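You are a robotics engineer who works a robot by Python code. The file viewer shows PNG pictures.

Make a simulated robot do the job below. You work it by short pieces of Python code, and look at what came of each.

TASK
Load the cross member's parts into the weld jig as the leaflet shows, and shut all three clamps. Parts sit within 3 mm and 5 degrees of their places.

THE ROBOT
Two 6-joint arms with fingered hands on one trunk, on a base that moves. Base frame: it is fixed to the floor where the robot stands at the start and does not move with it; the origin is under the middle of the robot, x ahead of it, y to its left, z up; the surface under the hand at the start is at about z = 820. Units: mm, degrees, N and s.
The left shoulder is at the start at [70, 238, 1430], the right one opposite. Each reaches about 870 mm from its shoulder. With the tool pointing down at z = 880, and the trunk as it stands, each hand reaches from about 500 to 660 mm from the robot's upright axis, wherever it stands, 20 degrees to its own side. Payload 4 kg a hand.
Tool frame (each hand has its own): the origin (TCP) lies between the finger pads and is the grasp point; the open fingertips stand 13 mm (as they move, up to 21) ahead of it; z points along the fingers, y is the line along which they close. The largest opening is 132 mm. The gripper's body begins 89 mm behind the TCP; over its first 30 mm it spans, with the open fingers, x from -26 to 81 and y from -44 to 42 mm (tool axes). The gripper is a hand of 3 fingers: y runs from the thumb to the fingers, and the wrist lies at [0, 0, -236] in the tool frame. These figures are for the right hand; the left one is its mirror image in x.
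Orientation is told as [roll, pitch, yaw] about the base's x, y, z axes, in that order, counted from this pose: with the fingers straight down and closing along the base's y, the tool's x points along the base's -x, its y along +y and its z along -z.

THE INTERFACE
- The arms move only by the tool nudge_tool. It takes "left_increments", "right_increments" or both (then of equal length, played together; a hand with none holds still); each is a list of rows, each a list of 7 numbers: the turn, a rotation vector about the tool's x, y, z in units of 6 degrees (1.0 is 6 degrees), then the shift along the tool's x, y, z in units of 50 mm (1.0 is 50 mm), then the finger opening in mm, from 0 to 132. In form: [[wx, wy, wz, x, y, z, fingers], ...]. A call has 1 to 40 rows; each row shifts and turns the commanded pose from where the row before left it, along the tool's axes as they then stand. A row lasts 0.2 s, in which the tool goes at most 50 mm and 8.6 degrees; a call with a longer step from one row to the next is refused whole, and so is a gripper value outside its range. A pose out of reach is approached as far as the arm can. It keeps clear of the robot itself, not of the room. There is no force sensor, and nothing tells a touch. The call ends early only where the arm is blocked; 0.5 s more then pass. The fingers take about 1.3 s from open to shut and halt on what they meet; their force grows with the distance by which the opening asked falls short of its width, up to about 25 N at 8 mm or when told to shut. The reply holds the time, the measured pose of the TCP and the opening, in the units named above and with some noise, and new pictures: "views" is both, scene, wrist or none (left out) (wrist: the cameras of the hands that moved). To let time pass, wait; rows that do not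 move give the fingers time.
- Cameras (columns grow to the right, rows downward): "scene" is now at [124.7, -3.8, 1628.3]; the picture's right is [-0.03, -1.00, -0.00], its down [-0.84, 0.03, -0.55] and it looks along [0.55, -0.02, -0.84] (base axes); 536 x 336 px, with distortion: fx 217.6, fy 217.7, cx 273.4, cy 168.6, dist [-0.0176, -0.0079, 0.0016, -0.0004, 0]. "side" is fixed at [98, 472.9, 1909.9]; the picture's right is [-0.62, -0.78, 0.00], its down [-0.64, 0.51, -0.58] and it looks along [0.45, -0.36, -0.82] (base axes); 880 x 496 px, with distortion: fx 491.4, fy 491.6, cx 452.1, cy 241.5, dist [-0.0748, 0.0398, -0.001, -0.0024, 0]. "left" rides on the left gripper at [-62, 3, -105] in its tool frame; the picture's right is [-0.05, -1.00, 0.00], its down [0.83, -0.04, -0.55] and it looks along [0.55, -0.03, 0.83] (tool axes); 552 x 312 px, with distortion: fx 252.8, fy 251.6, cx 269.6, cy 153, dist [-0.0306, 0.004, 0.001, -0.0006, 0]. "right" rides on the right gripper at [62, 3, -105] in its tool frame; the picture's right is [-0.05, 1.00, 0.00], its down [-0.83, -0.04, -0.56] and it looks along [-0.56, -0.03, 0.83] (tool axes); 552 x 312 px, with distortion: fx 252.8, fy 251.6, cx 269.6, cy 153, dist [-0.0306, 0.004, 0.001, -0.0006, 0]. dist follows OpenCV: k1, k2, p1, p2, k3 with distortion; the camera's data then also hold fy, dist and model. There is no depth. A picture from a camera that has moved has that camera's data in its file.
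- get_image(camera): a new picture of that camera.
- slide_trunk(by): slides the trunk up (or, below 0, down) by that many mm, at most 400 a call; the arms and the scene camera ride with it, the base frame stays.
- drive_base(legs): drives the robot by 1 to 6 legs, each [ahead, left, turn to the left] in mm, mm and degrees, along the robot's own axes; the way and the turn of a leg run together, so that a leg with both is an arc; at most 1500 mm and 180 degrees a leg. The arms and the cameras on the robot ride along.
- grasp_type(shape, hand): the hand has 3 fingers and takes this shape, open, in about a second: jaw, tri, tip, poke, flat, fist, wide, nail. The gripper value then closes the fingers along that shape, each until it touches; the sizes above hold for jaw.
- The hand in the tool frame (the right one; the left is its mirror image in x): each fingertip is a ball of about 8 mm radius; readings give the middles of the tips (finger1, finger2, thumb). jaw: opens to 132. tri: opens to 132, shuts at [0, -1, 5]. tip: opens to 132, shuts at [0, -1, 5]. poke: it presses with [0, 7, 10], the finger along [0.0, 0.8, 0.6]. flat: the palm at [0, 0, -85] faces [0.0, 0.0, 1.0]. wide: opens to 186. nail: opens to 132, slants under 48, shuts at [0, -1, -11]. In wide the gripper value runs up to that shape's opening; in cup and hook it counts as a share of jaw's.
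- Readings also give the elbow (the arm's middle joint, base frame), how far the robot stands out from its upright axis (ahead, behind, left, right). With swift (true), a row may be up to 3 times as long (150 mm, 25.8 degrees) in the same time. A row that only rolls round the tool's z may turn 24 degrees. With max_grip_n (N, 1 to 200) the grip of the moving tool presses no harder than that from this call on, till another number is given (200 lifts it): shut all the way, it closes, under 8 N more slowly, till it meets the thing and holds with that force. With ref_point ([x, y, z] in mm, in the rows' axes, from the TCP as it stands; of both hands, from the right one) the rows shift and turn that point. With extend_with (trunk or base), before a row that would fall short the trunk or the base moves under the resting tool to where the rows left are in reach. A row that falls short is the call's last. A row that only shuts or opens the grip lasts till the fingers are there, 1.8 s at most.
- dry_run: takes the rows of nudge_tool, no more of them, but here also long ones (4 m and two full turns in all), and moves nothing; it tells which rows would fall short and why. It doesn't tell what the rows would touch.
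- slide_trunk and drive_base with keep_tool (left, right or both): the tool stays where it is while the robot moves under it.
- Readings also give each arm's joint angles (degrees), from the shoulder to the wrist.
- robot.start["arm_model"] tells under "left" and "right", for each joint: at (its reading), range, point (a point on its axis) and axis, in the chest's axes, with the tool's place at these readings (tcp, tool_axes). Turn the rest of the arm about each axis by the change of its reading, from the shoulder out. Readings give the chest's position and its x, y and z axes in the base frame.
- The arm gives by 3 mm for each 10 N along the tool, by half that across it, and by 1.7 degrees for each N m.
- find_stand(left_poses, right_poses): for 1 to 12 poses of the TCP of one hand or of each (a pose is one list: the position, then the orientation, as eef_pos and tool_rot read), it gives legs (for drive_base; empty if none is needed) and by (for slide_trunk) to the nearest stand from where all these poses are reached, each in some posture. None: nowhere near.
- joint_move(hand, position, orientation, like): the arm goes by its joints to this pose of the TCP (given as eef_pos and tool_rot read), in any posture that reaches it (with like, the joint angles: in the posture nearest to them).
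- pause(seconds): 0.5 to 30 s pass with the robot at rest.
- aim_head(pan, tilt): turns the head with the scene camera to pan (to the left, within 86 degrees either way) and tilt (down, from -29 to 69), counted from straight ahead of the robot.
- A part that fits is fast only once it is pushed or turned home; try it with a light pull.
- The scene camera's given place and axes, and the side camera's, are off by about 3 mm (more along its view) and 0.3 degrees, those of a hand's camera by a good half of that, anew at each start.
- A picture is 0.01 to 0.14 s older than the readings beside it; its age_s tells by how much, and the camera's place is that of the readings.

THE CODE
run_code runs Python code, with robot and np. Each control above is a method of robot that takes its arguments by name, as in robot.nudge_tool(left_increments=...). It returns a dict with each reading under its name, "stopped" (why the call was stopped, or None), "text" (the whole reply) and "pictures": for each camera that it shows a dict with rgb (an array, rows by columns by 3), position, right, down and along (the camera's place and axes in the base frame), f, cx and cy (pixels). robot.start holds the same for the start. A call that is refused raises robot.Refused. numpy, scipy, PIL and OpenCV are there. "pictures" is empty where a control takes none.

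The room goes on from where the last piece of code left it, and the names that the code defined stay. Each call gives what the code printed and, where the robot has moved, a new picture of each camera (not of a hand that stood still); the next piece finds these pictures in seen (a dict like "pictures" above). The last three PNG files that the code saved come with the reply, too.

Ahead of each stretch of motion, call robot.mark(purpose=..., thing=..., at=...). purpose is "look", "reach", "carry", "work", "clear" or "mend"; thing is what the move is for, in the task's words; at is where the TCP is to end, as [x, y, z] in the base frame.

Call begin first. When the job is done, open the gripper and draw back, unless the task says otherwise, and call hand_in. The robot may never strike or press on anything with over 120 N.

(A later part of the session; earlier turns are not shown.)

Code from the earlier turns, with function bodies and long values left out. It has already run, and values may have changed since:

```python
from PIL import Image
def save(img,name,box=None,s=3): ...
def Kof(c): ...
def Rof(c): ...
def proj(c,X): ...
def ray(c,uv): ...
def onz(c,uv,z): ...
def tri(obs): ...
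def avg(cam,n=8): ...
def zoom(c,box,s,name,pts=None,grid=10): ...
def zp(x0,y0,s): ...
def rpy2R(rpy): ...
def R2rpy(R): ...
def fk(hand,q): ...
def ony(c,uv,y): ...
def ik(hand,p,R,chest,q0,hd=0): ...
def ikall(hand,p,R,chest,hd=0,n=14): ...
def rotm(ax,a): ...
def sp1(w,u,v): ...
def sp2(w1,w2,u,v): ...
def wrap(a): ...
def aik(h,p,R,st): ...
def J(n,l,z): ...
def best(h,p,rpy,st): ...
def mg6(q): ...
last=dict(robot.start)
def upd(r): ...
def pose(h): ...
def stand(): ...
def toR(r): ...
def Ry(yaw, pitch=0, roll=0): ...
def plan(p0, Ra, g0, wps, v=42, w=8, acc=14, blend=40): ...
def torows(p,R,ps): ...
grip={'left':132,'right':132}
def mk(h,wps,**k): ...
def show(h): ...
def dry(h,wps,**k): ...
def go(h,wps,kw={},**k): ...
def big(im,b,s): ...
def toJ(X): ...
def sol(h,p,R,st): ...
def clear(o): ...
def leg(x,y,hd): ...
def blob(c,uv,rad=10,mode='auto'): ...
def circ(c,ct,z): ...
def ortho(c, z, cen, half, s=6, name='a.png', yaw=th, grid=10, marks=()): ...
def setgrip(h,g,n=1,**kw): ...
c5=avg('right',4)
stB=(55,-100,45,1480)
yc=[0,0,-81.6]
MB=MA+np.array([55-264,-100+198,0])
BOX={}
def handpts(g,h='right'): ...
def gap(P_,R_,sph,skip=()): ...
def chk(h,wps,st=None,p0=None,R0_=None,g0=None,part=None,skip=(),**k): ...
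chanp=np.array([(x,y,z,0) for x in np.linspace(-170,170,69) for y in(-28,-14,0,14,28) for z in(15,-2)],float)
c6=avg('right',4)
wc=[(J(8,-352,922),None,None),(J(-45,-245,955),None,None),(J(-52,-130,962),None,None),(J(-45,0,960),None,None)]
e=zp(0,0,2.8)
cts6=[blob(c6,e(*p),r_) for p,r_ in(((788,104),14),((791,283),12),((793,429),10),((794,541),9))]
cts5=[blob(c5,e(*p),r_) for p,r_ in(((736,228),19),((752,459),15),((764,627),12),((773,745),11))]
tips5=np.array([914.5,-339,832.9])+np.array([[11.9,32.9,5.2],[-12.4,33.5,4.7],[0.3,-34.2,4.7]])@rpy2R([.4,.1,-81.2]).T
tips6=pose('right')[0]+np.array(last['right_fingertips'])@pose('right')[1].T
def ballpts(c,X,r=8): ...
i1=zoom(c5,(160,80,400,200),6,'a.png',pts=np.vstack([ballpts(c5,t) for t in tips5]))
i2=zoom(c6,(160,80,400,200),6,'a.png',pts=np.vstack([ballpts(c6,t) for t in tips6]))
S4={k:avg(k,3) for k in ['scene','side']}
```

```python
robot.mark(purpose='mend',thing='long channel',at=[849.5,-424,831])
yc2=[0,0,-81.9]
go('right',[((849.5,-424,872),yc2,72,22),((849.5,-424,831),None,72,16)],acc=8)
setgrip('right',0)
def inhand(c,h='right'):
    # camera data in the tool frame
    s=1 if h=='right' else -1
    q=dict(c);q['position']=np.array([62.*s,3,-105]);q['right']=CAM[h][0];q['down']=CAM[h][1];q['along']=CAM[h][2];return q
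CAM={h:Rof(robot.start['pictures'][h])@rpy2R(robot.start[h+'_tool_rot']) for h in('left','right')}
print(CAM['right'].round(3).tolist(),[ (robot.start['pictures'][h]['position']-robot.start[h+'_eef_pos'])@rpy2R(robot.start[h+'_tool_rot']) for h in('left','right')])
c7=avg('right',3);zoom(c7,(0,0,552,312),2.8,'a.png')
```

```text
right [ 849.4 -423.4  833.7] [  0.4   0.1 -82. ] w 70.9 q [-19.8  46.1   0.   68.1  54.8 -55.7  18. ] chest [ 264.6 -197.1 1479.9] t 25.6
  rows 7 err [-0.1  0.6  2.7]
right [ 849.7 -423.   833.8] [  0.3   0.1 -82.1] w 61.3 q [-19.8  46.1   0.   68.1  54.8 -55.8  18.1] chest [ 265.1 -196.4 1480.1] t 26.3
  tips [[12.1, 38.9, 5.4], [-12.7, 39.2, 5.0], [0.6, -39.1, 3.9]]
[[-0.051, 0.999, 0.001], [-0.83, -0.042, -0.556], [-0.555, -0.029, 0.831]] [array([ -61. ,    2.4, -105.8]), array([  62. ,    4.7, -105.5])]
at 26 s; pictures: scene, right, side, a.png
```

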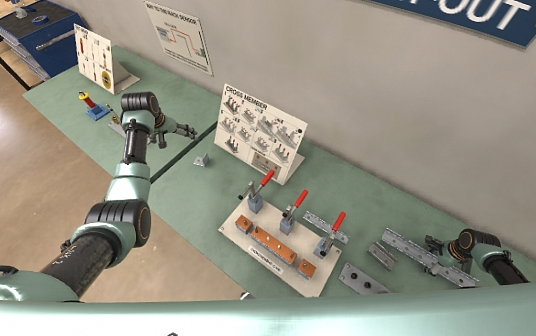

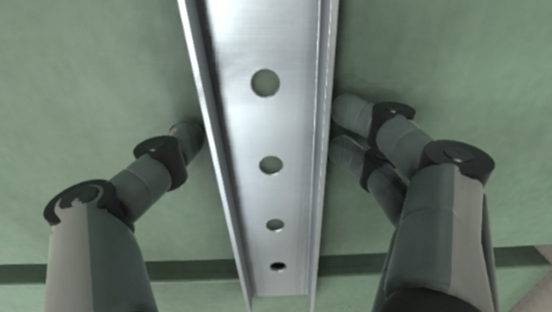

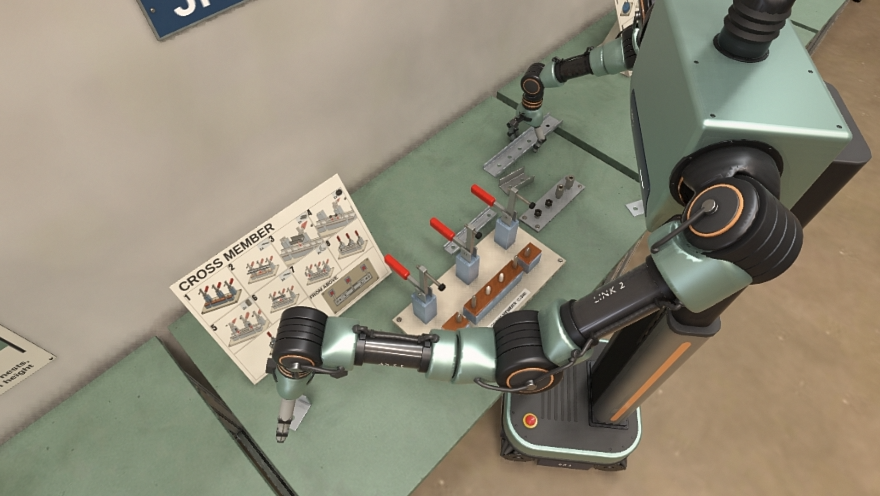

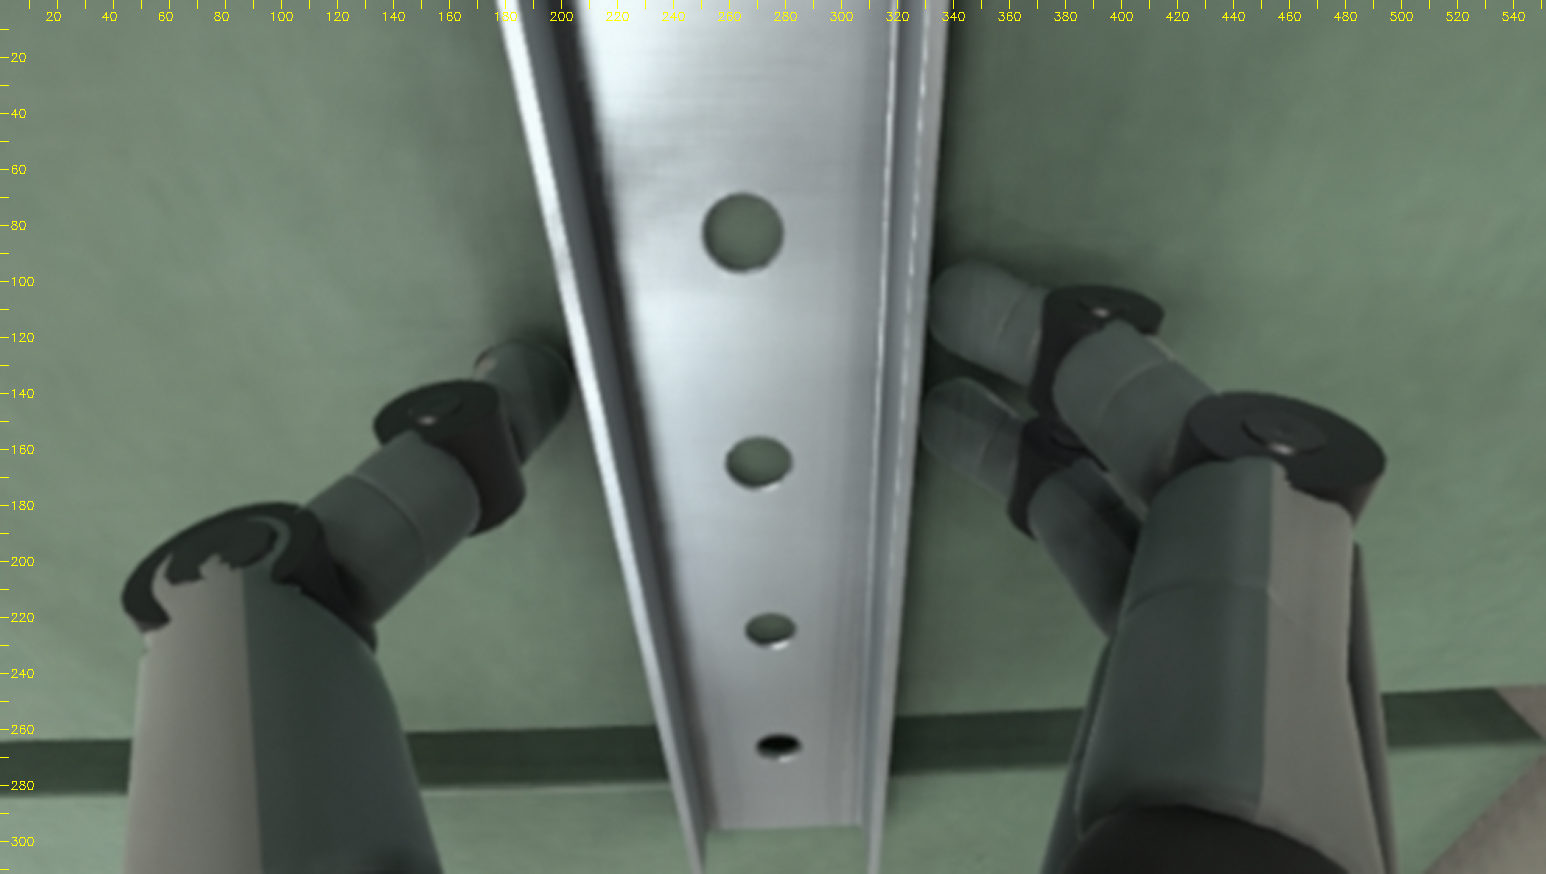

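```python
r=upd(robot.nudge_tool(right_increments=[[0,0,0,0,0,-3.5/50,0]]+[[0,0,0,0,0,0,0]]*2));show('right');print(last['right_fingertips'])
c7=avg('right',3);zoom(c7,(0,0,552,312),2.8,'a.png')
```

```text
right [ 848.5 -423.6  834.9] [  0.    0.1 -82.2] w 50.4 q [-20.3  46.5   0.   68.8  55.1 -56.   18.6] chest [ 265.8 -197.3 1479.6] t 27.4
[[12.3, 35.1, 6.0], [-12.1, 35.2, 5.2], [0.4, -32.1, 3.6]]
at 27 s; pictures: scene, right, side, a.png
```

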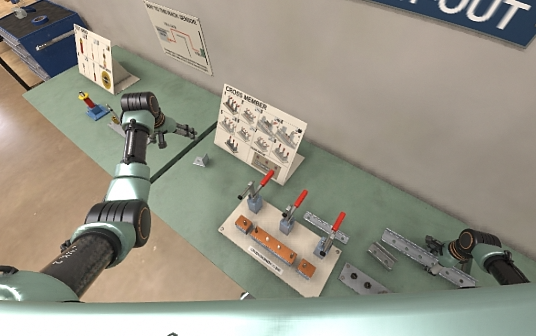

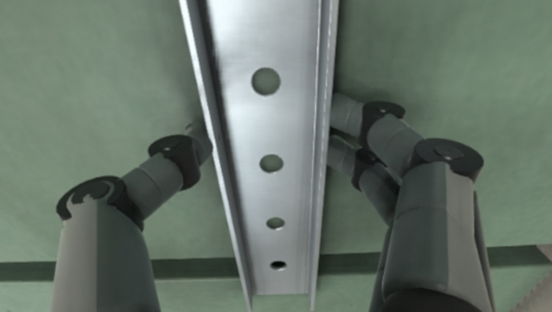

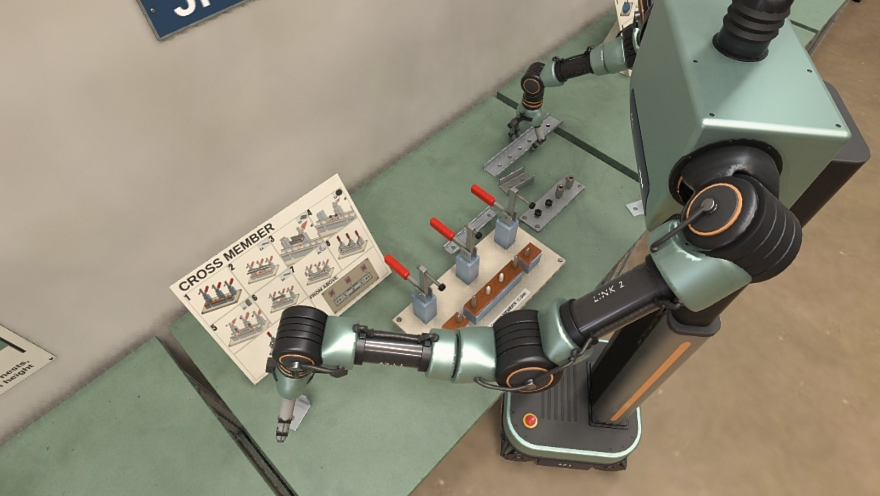

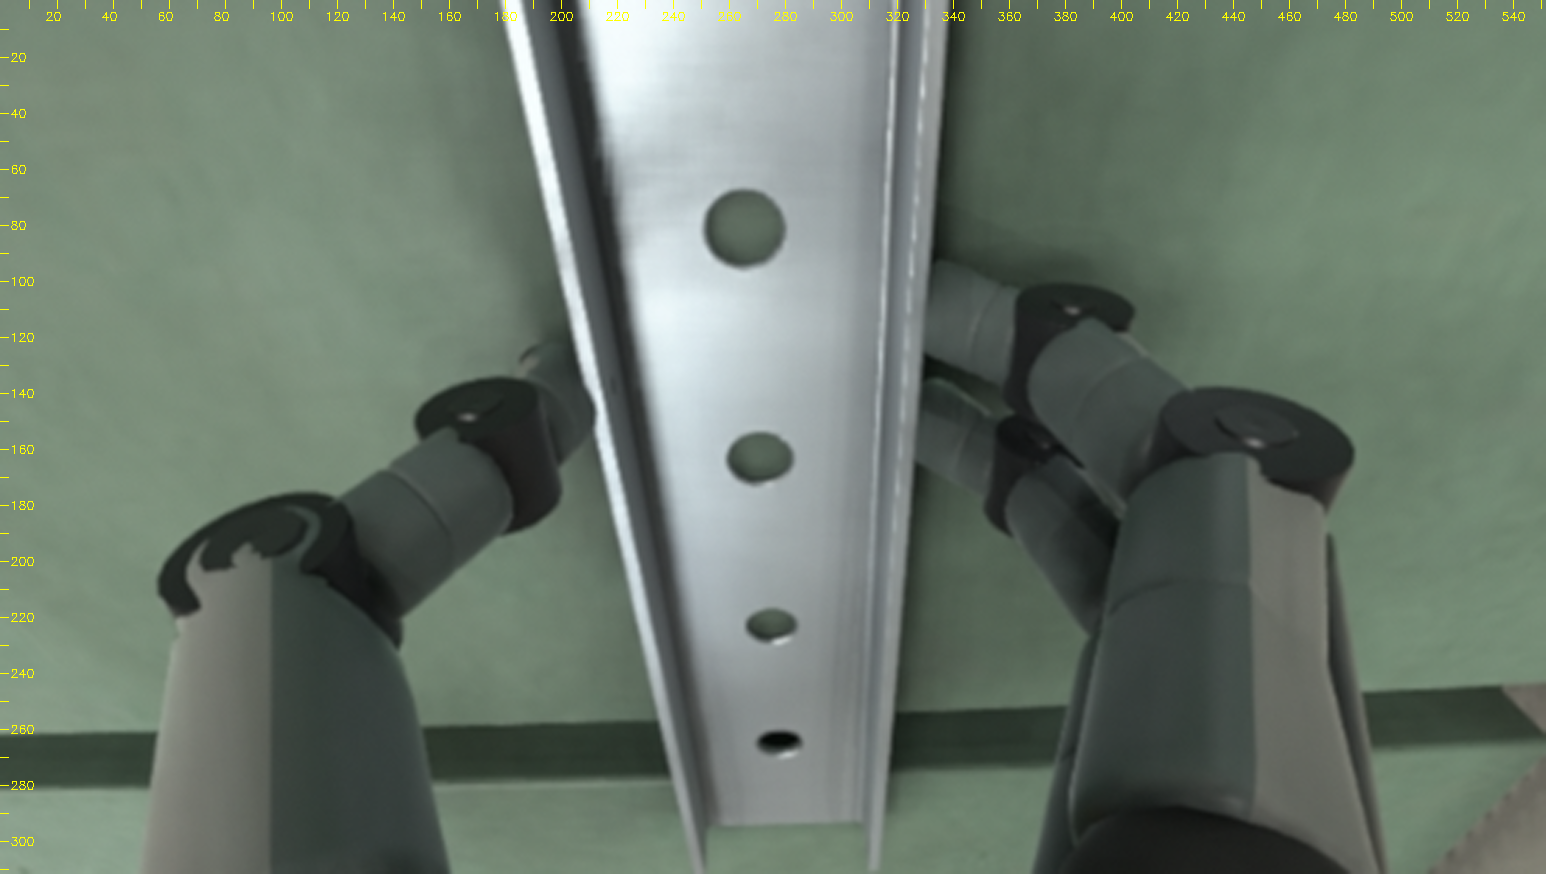

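```python
def holes_tool(c,guess,rads,sp=(48,51,50)):
    q=inhand(c);cts=[blob(c,g,r_) for g,r_ in zip(guess,rads)];px=np.array([ct.mean(0) for ct in cts])
    zs=np.arange(0,40,.25);Ls=[np.linalg.norm(circ(q,cts[0],z)[0]-circ(q,cts[-1],z)[0]) for z in zs];z=np.interp(sum(sp),Ls,zs)
    return px,np.array([circ(q,ct,z)[0] for ct in cts])
G=[e(744,228),e(760,457),e(771,624),e(779,741)];RD=(19,15,12,11)
px,Ht=holes_tool(c7,G,RD);print(px.round(1).tolist(),Ht.round(1).tolist())
r=upd(robot.nudge_tool(right_increments=[[0,0,0,0,0,-4/50,0]]*3,views='wrist'));show('right')
ims=[r['pictures']['right']]
for i in range(2):
    upd(robot.pause(seconds=0.8));ims.append(robot.get_image(camera='right')['pictures']['right']);print(last['clock'],last['right_width'],last['right_fingertips'])
for c_ in ims:
    try:
        px,Ht=holes_tool(c_,px,RD);print(px.round(1).tolist(),Ht.round(1).tolist())
    except Exception as ex: print(ex)
Image.fromarray(np.hstack([big(c_['rgb'],(160,0,380,312),2.4) for c_ in ims])).save('a.png')
```

```text
[[265.5, 81.1], [271.1, 163.3], [275.1, 222.8], [277.8, 264.3]] [[24.1, -1.0, 12.8], [-24.0, -0.7, 12.8], [-75.2, -0.5, 12.8], [-124.9, -0.2, 12.8]]
right [ 849.5 -424.3  847. ] [ -0.1   0.1 -82.2] w 49.8 q [-22.5  48.7   0.   72.   56.5 -56.4  20.8] chest [ 266.7 -197.4 1480. ] t 28.6
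29.4 49.8 [[12.3, 33.8, 5.1], [-12.1, 35.2, 5.2], [0.4, -32.1, 3.6]]
30.2 49.8 [[12.3, 33.8, 5.1], [-12.1, 35.2, 5.2], [0.4, -32.1, 3.6]]
[[264.9, 80.9], [270.5, 162.9], [274.6, 222.9], [277.4, 265.0]] [[24.6, -1.2, 11.9], [-23.2, -0.9, 11.9], [-74.2, -0.7, 11.9], [-124.4, -0.5, 11.9]]
[[264.9, 80.8], [270.5, 162.9], [274.6, 222.8], [277.4, 264.9]] [[24.6, -1.2, 12.0], [-23.2, -0.9, 12.0], [-74.3, -0.7, 12.0], [-124.4, -0.5, 12.0]]
[[264.9, 80.8], [270.6, 162.9], [274.6, 222.8], [277.5, 264.9]] [[24.6, -1.2, 12.0], [-23.2, -0.9, 12.0], [-74.3, -0.7, 12.0], [-124.4, -0.5, 12.0]]
at 30 s; pictures: scene, right, side, a.png
```

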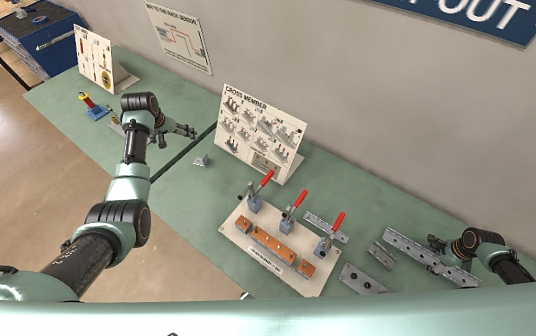

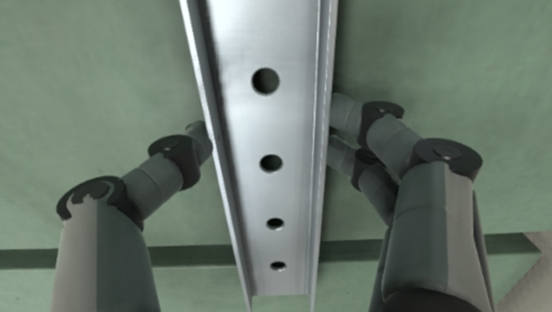

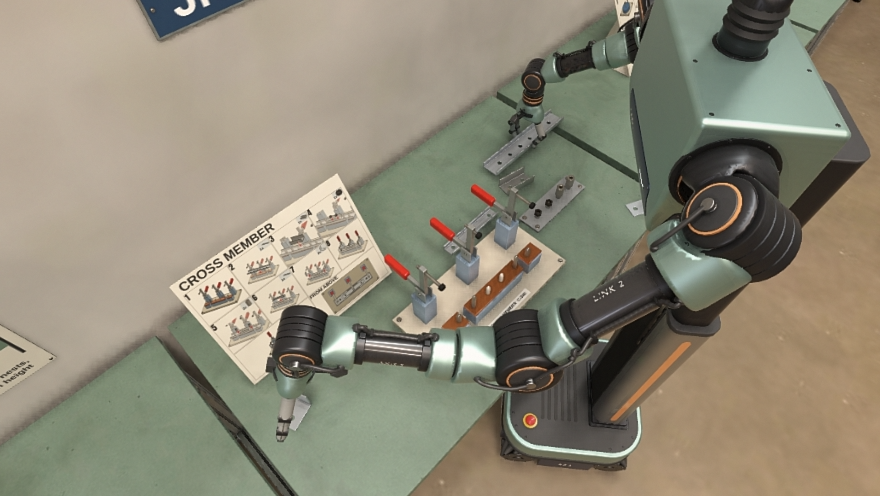

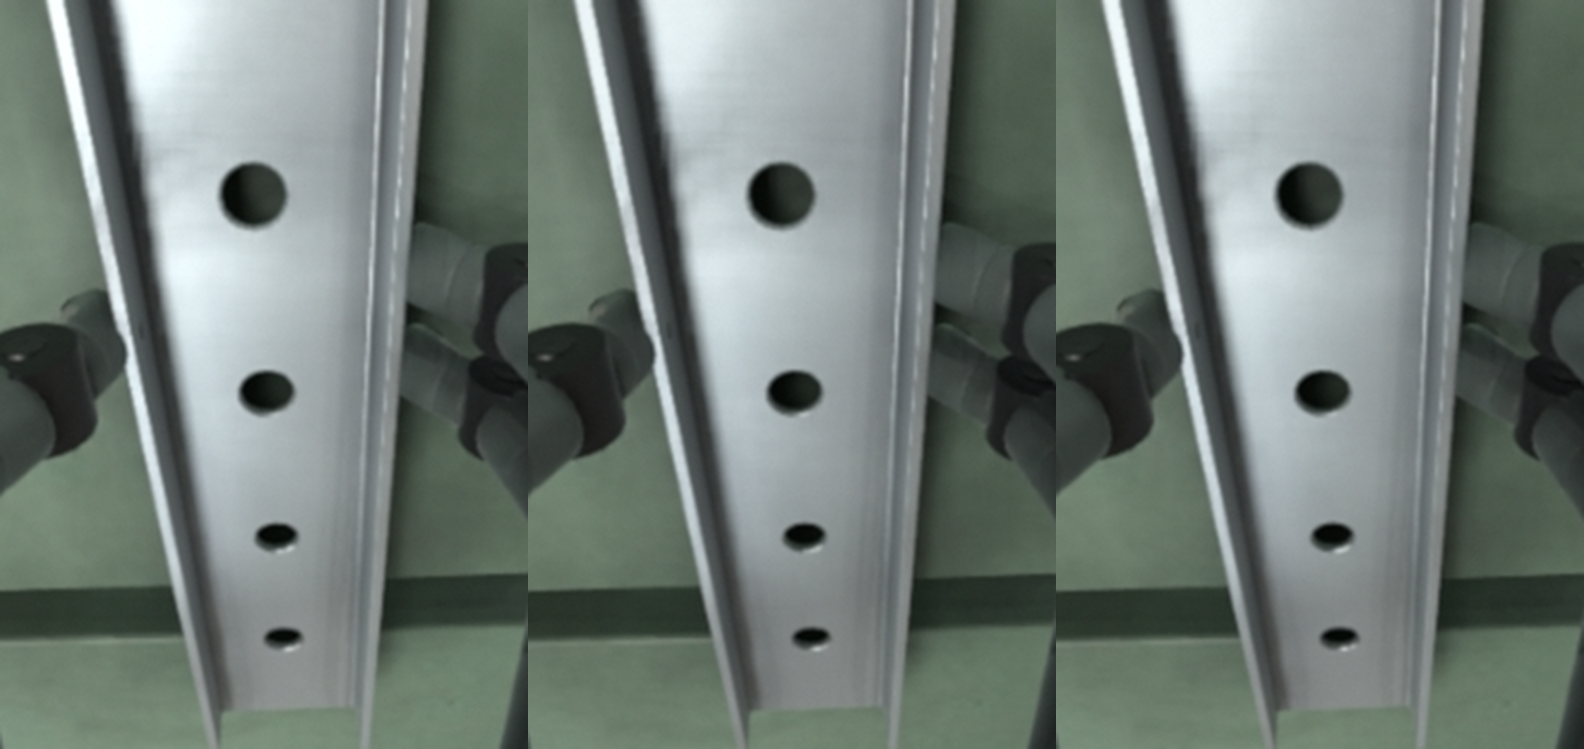

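```python
robot.mark(purpose='carry',thing='long channel',at=[500,24,895])
grip['right']=0
go('right',[(J(268,-500,908),yc,0)],v=16,acc=5)
c_=avg('right',2);px,Ht=holes_tool(c_,px,RD);print(px.round(1).tolist(),Ht.round(1).tolist())
```

```text
right [ 838.1 -431.3  908.7] [ -0.1   0.1 -81.7] w 49.8 q [-39.6  66.    0.   87.5  68.1 -49.3  33.4] chest [ 266.8 -197.5 1479.9] t 31.8
  rows 6 err [-0.1  0.2  0.7]
[[265.1, 81.2], [270.7, 163.2], [274.8, 223.2], [277.3, 265.5]] [[24.6, -1.1, 11.5], [-23.0, -0.9, 11.5], [-73.9, -0.6, 11.5], [-124.4, -0.7, 11.5]]
at 32 s; pictures: scene, right, side
```

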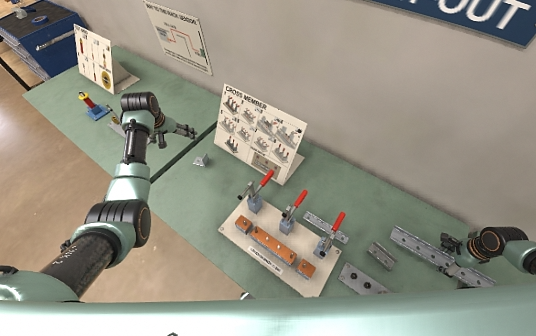

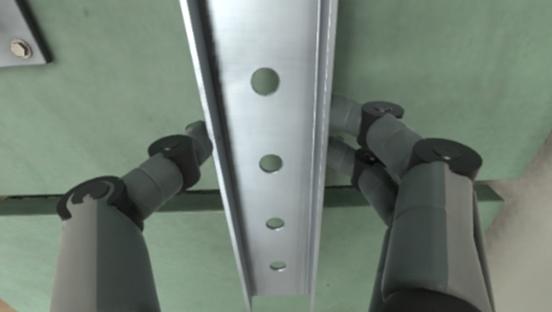

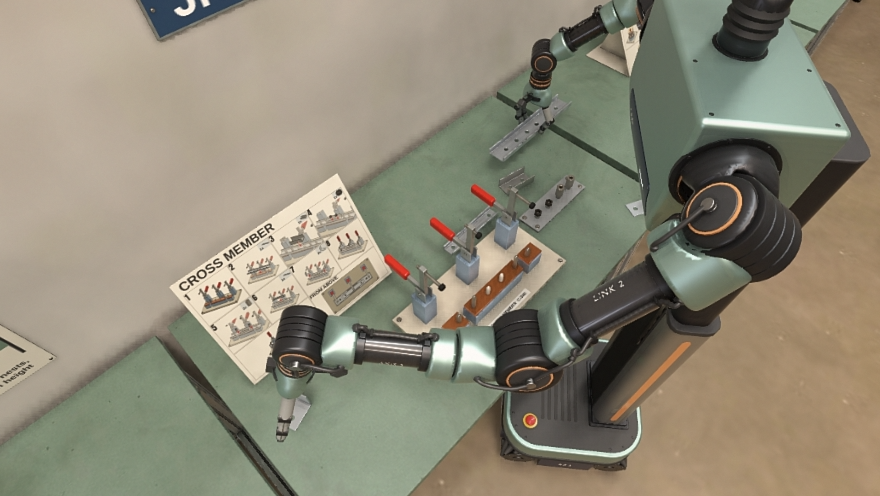

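```python
lg=leg(53,-100,45);print(lg)
r=upd(robot.drive_base(legs=[lg]));print(last['robot x, y, heading']);show('right');print(toJ(pose('right')[0]))
c8=avg('right',3);px,Ht=holes_tool(c8,px,RD);print(px.round(1).tolist(),Ht.round(1).tolist())
S5={k:avg(k,3) for k in ['scene','side']}
chk('right',wc,None,None,None,52,chanp,v=30,acc=6)
zoom(c8,(0,0,552,312),2.8,'a.png')
```

```text
[-80.00223064858099, 218.78107366032876, 0.20000000000000284]
[54.2, -98.6, 44.9]
right [ 624.9 -331.2  909.5] [  0.3  -0.1 -81. ] w 49.8 q [-39.9  66.1   0.   87.6  68.  -48.9  33.2] chest [  52.4  -96.9 1479. ] t 34.1
[  71.7 -369.6  909.5]
[[265.1, 81.0], [270.7, 163.2], [274.9, 223.2], [277.5, 265.1]] [[24.5, -1.1, 11.8], [-23.3, -0.9, 11.8], [-74.4, -0.6, 11.8], [-124.5, -0.4, 11.8]]
[  65. -368.  911.] (25, 238) (124, 'pad2') (27, 'post2')
[  54. -365.  913.] (22, 238) (120, 'pad2') (23, 'post2')
[  37. -360.  916.] (16, 238) (116, 'pad2') (20, 'post2')
[  16. -351.  921.] (10, 233) (107, 'pad2') (28, 'post2')
[  -2. -331.  928.] (6, 223) (89, 'pad2') (31, 'pin-125')
[ -15. -306.  936.] (9, 211) (70, 'pad2') (10, 'pin-125')
[ -27. -281.  944.] (13, 202) (56, 'pad2') (16, 'pin-125')
[ -38. -255.  951.] (18, 195) (50, 'pad2') (9, 'pin-75')
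[ -45. -228.  955.] (23, 189) (50, 'pad2') (15, 'pin-75')
[ -48. -199.  958.] (22, 183) (28, 'pad2') (19, 'pin-75')
[ -50. -170.  960.] (21, 180) (18, 'pad2') (21, 'pin-75')
[ -51. -141.  961.] (22, 181) (18, 'pad2') (22, 'pin-75')
[ -51. -112.  961.] (17, 186) (24, 'pad2') (23, 'pin-75')
[-50. -84. 961.] (15, 193) (18, 'pin-75') (21, 'pin-75')
[-48. -56. 961.] (13, 203) (17, 'pin-75') (20, 'pin-75')
[-47. -34. 961.] (13, 198) (26, 'pin-75') (18, 'pin-75')
[-46. -17. 960.] (13, 195) (35, 'pin-24') (17, 'pin-75')
[-45.  -6. 960.] (13, 194) (35, 'pin-24') (17, 'pin-75')
[-45.  -0. 960.] (13, 194) (35, 'pin24') (17, 'pin-75')
at 34 s; pictures: scene, right, left, side, a.png
```

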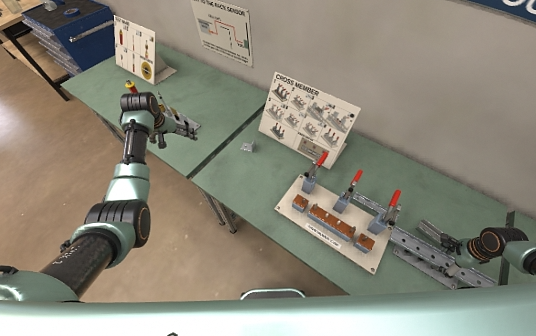

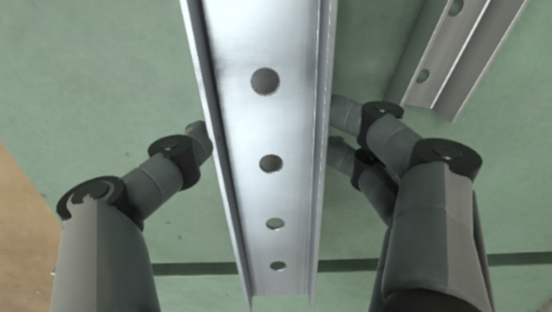

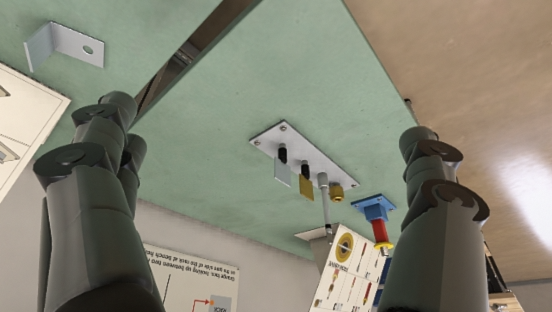

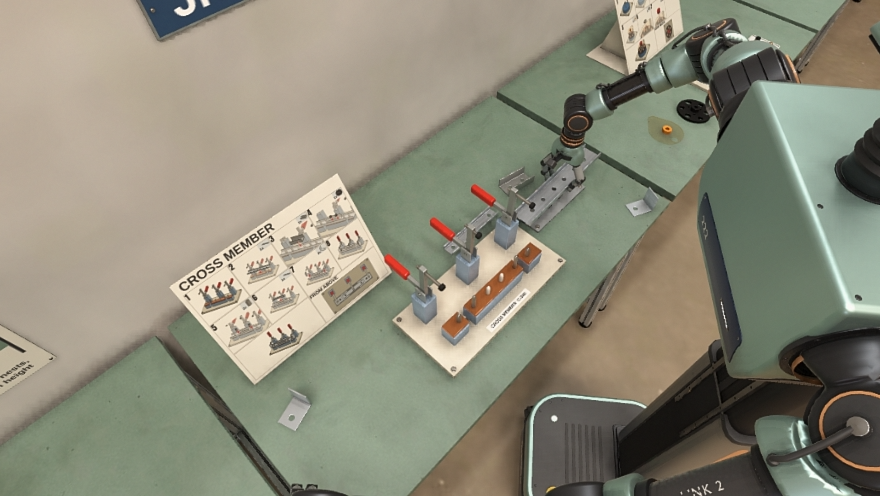

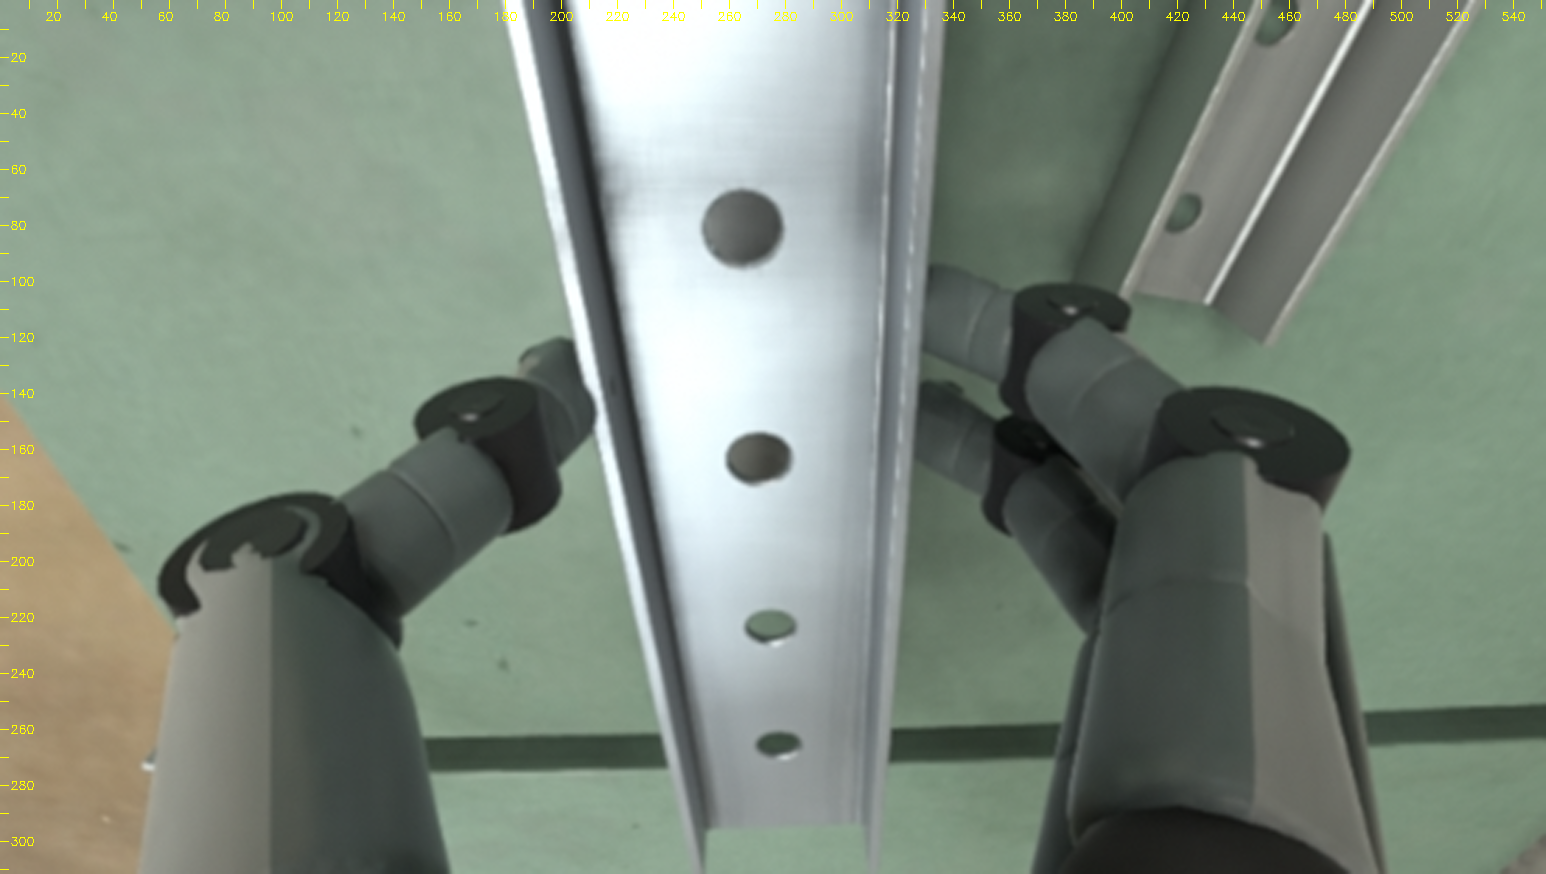

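```python
wc=[(J(8,-350,920),yc,None),(J(-45,-245,955),None,None),(J(-54,-130,961),None,None),(J(-52,0,958),None,None)]
rows=mk('right',wc,v=28,acc=5);t=robot.dry_run(right_increments=rows)['text'];print(t)
if t.startswith('every'):
    go('right',wc,v=28,acc=5)
    c9=avg('right',4);px,Ht=holes_tool(c9,px,RD);print(px.round(1).tolist(),Ht.round(1).tolist())
    PT=np.array([J(0,l_,z) for l_,z in((125,913),(75,933),(24,913),(-24,913),(-75,933),(-125,913))])
    zoom(c9,(280,0,480,260),5,'a.png',pts=proj(c9,PT))
```

```text
every row is in reach
right fingertips at the last pose, as now bent (base frame): [[482.0, 34.0, 954.0], [487.0, 10.0, 954.0], [419.0, 12.0, 955.0]]
right [449.6  16.5 959.4] [ -0.4   0.3 -81.5] w 49.5 q [  -9.6   -8.6    0.   111.3   -8.3 -101.4   33.4] chest [  51.6  -96.8 1480.3] t 39.2
  rows 20 err [1.  0.1 1.4]
[[258.8, 82.1], [270.8, 163.6], [275.3, 220.8], [277.6, 265.2]] [[24.1, -3.1, 12.1], [-23.7, -0.8, 12.1], [-72.3, -0.1, 12.1], [-124.9, -0.4, 12.1]]
at 39 s; pictures: scene, right, side, a.png
```

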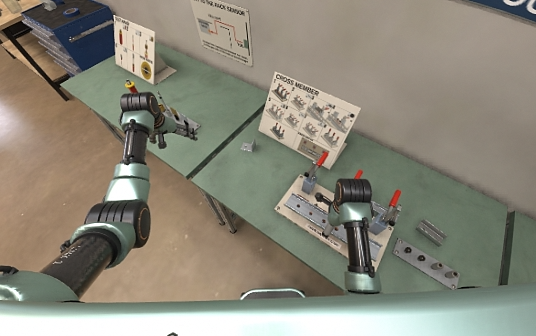

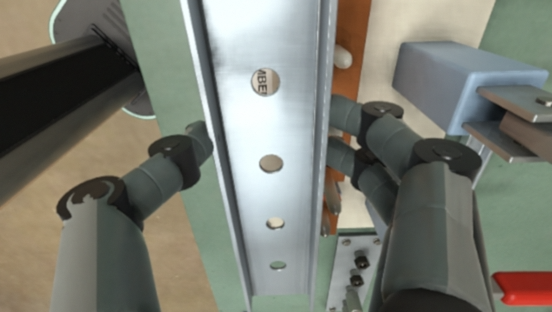

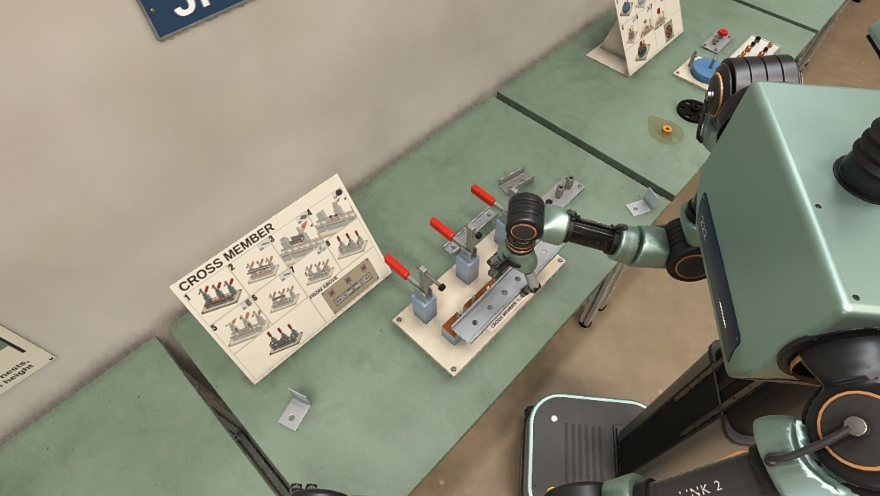

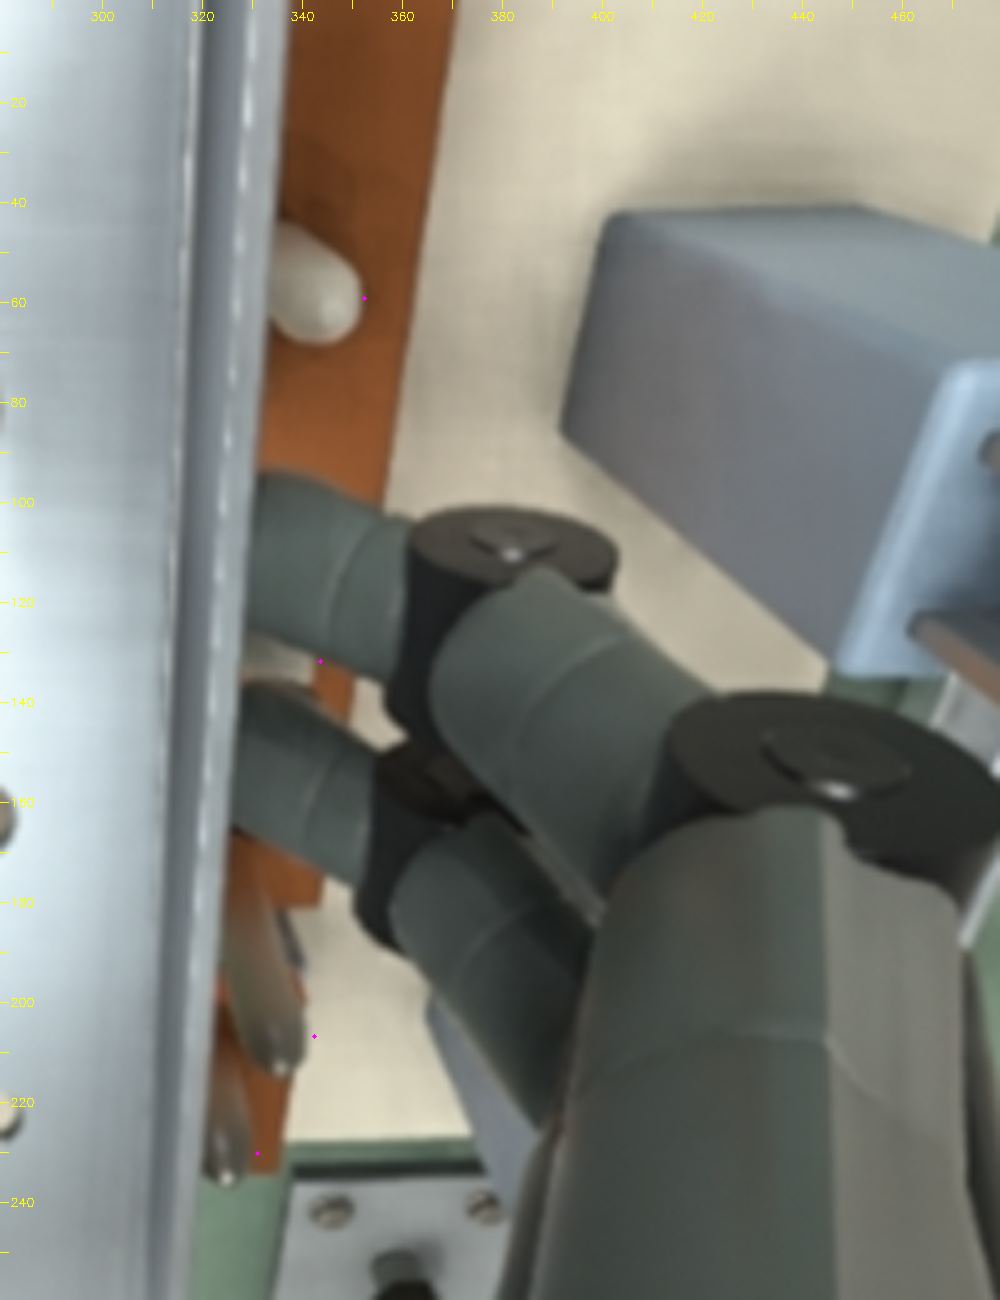

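```python
i1=zoom(c9,(320,25,375,85),13,'a.png',grid=5);i2=zoom(c9,(305,165,360,245),13,'a.png',grid=5)
Image.fromarray(np.hstack([np.pad(i1,((0,i2.shape[0]-i1.shape[0]),(0,0),(0,0))),i2])).save('a.png')
zoom(S5['side'],(435,230,555,350),10,'b.png',grid=5,pts=proj(S5['side'],PT))
zoom(S5['scene'],(280,180,390,265),12,'c.png',grid=5,pts=proj(S5['scene'],PT))
```

```text
at 39 s; pictures: a.png, b.png, c.png
```

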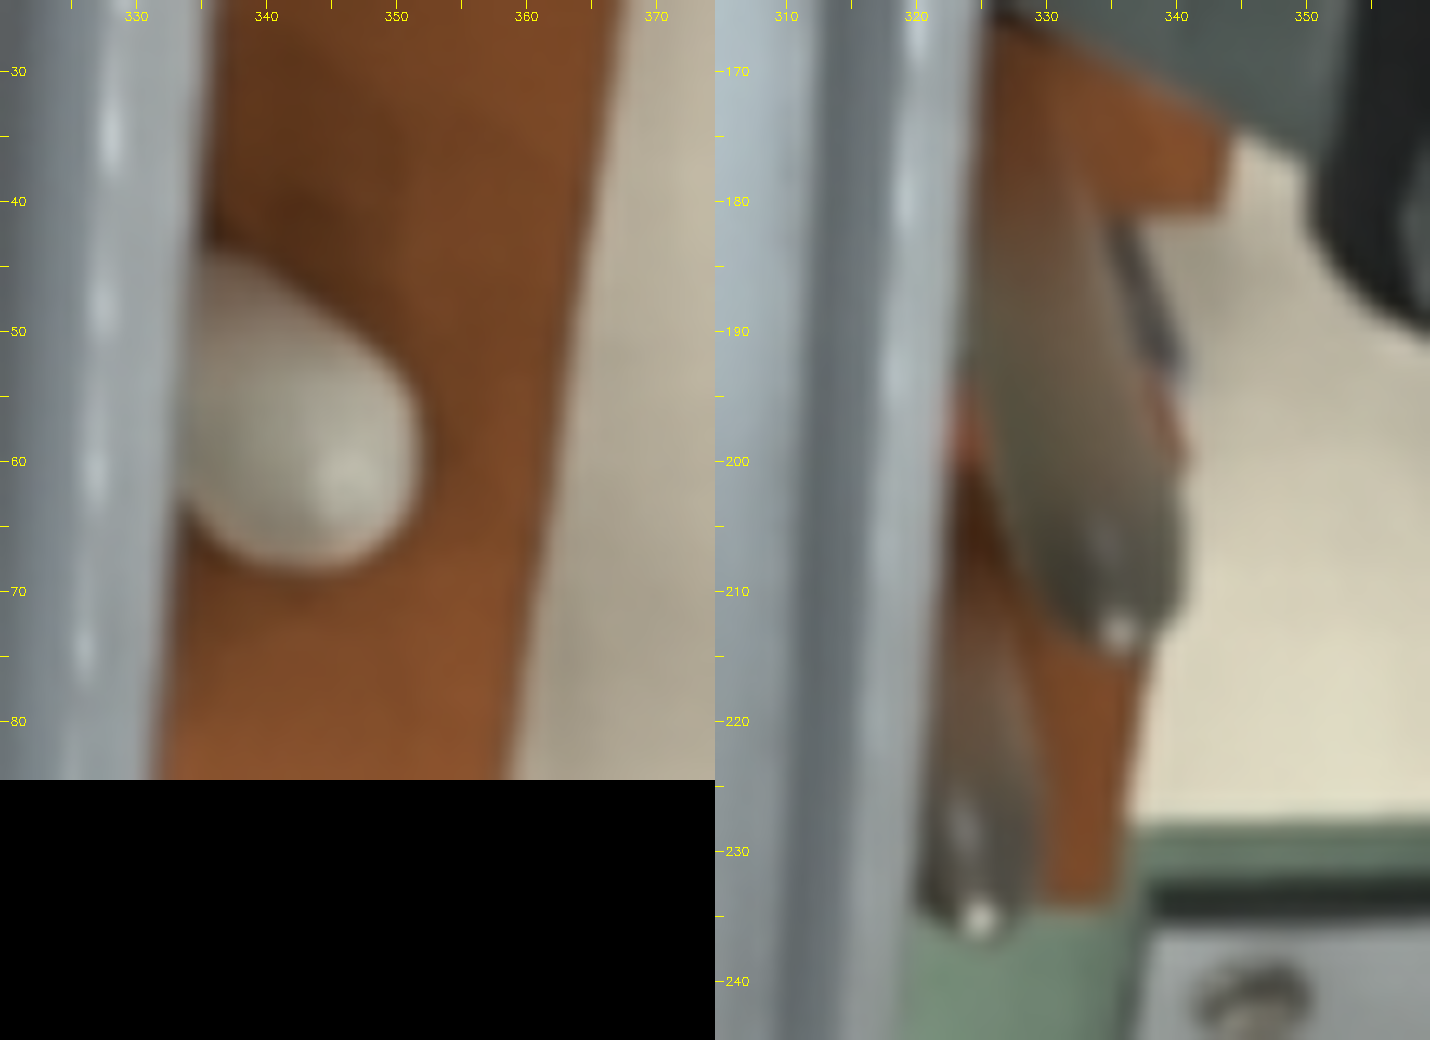

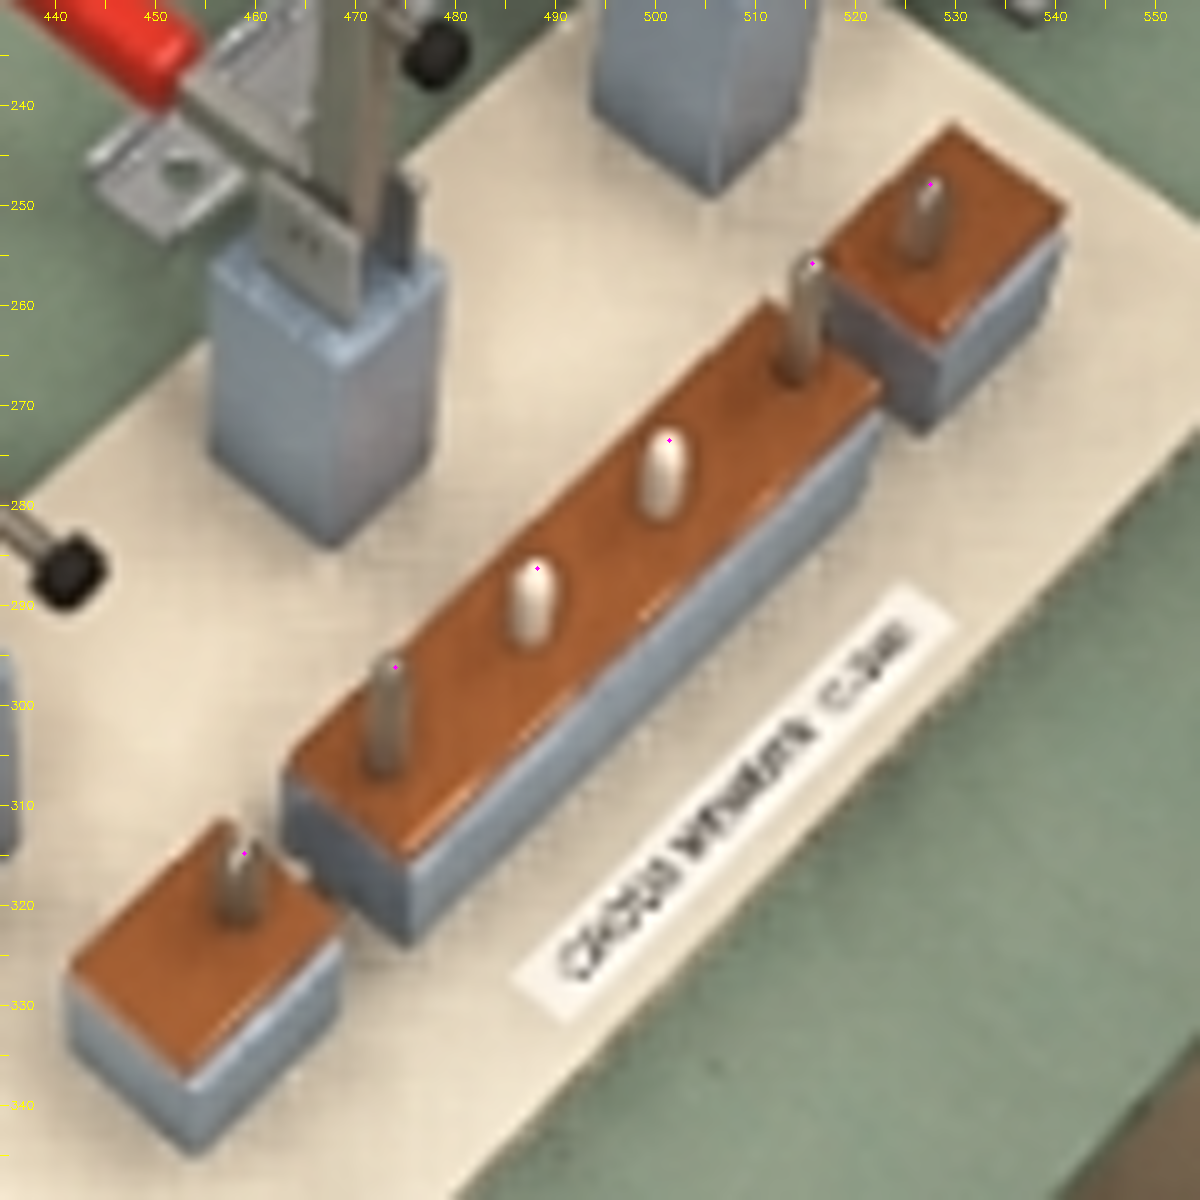

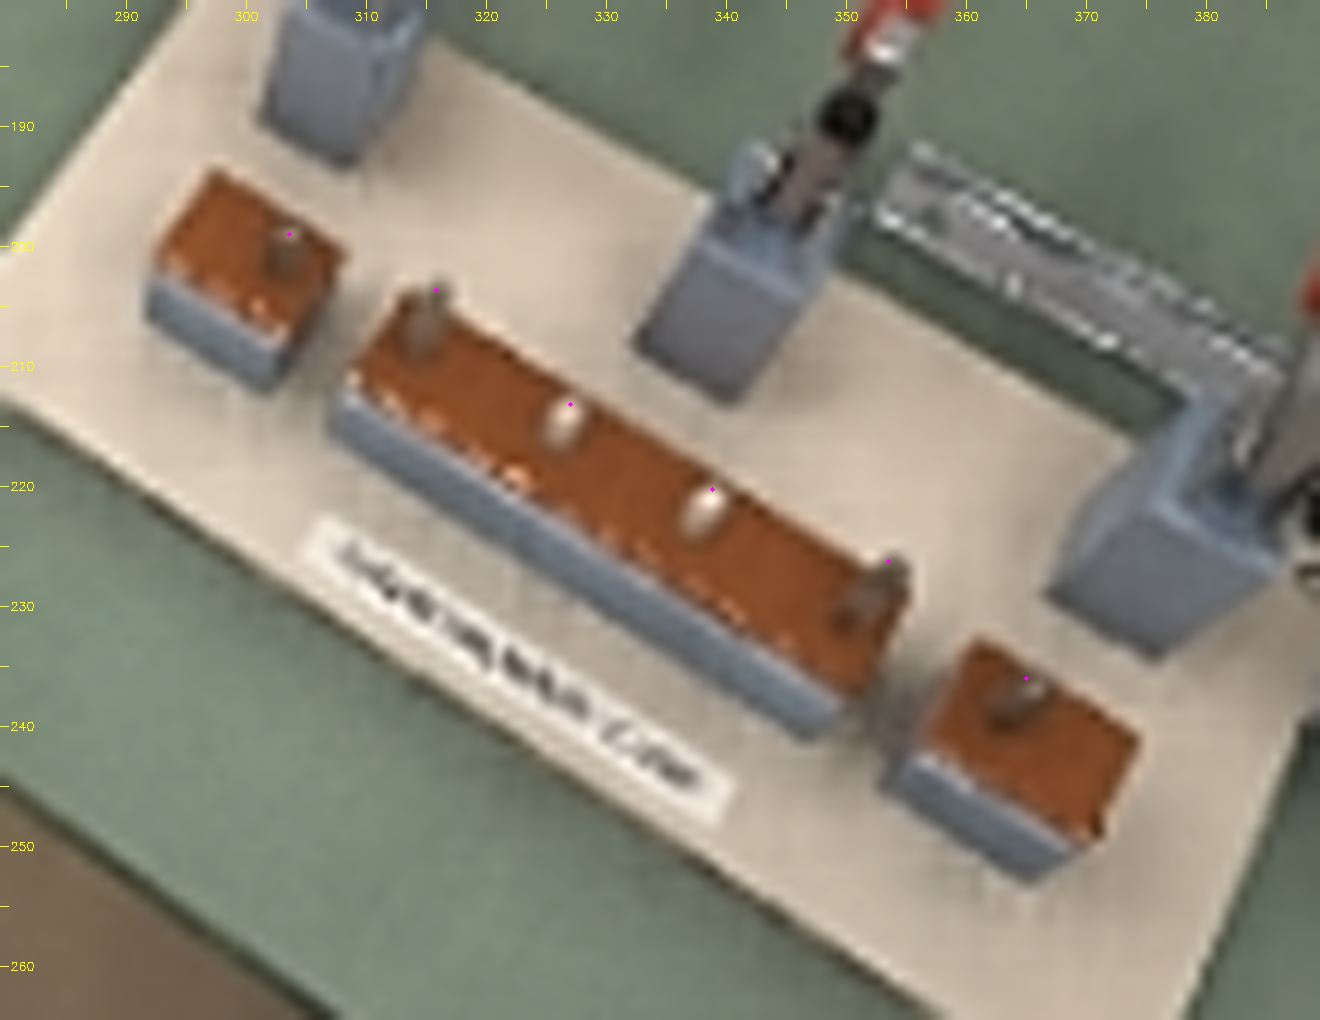

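```python
np.set_printoptions(suppress=True,precision=2,linewidth=160)
for z in(910,913,916,919): 
    X=toJ(onz(c9,[(346.5,62),(325,235.3)],z));print(z,X.tolist().__repr__()[:0],X[:,:2].ravel(),np.linalg.norm(X[0]-X[1]))
for z in(930,933,936,939): print(z,toJ(onz(c9,[(336,213.2)],z)))
for z in(878,881,884,887): print(z,toJ(onz(c9,[(371.3,0),(367.7,25),(358.6,84),(343.6,181),(335.2,234.5)],z))[:,:2].ravel())
print('cam',toJ(c9['position']),'tcp',toJ(pose('right')[0]),toJ(c9['position']-pose('right')[1]@np.array([62,3,-105])), R2rpy(Rof(c9).T@CAM['right']))
g=zp(280,0,5)
for z in (830,833,836): print('post',z,toJ(onz(c9,[g(608,212),g(560,430)],z))[:,:2].ravel())
for z in (917,920,923): print('post',z,toJ(onz(c9,[g(950,362),g(835,672)],z))[:,:2].ravel())
```

```text
910  [  -2.34   21.77   -4.18 -135.7 ] 157.47939222287198
913  [  -3.18   22.53   -4.98 -131.87] 154.40762254362227
916  [  -4.02   23.29   -5.78 -128.04] 151.33585286437244
919  [  -4.85   24.05   -6.58 -124.21] 148.26408318512267
930 [[ -3.05 -84.7  930.  ]]
933 [[ -3.99 -81.44 933.  ]]
936 [[ -4.94 -78.18 936.  ]]
939 [[ -5.89 -74.93 939.  ]]
878 [  18.24   51.95   18.11   37.38   17.45   -2.94   16.41  -97.36   15.76 -175.76]
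881 [  17.21   52.09   17.09   37.76   16.44   -1.91   15.41  -94.81   14.78 -171.94]
884 [  16.19   52.23   16.07   38.13   15.42   -0.88   14.42  -92.26   13.79 -168.13]
887 [  15.16   52.37   15.04   38.51   14.41    0.14   13.42  -89.71   12.81 -164.31]
cam [ -45.22   60.66 1063.8 ] tcp [-50.95  -0.06 959.4 ] [-48.85  -0.8  958.5 ] [ -0.19   0.34 -81.61]
post 830 [ 65.62  16.8   65.19 -22.15]
post 833 [ 64.2   17.36  63.77 -21.08]
post 836 [ 62.77  17.92  62.36 -20.02]
post 917 [ 68.43  15.12  68.4  -26.42]
post 920 [ 66.11  16.05  66.08 -24.64]
post 923 [ 63.79  16.99  63.76 -22.87]
at 39 s; pictures: none, as the robot has not moved
```

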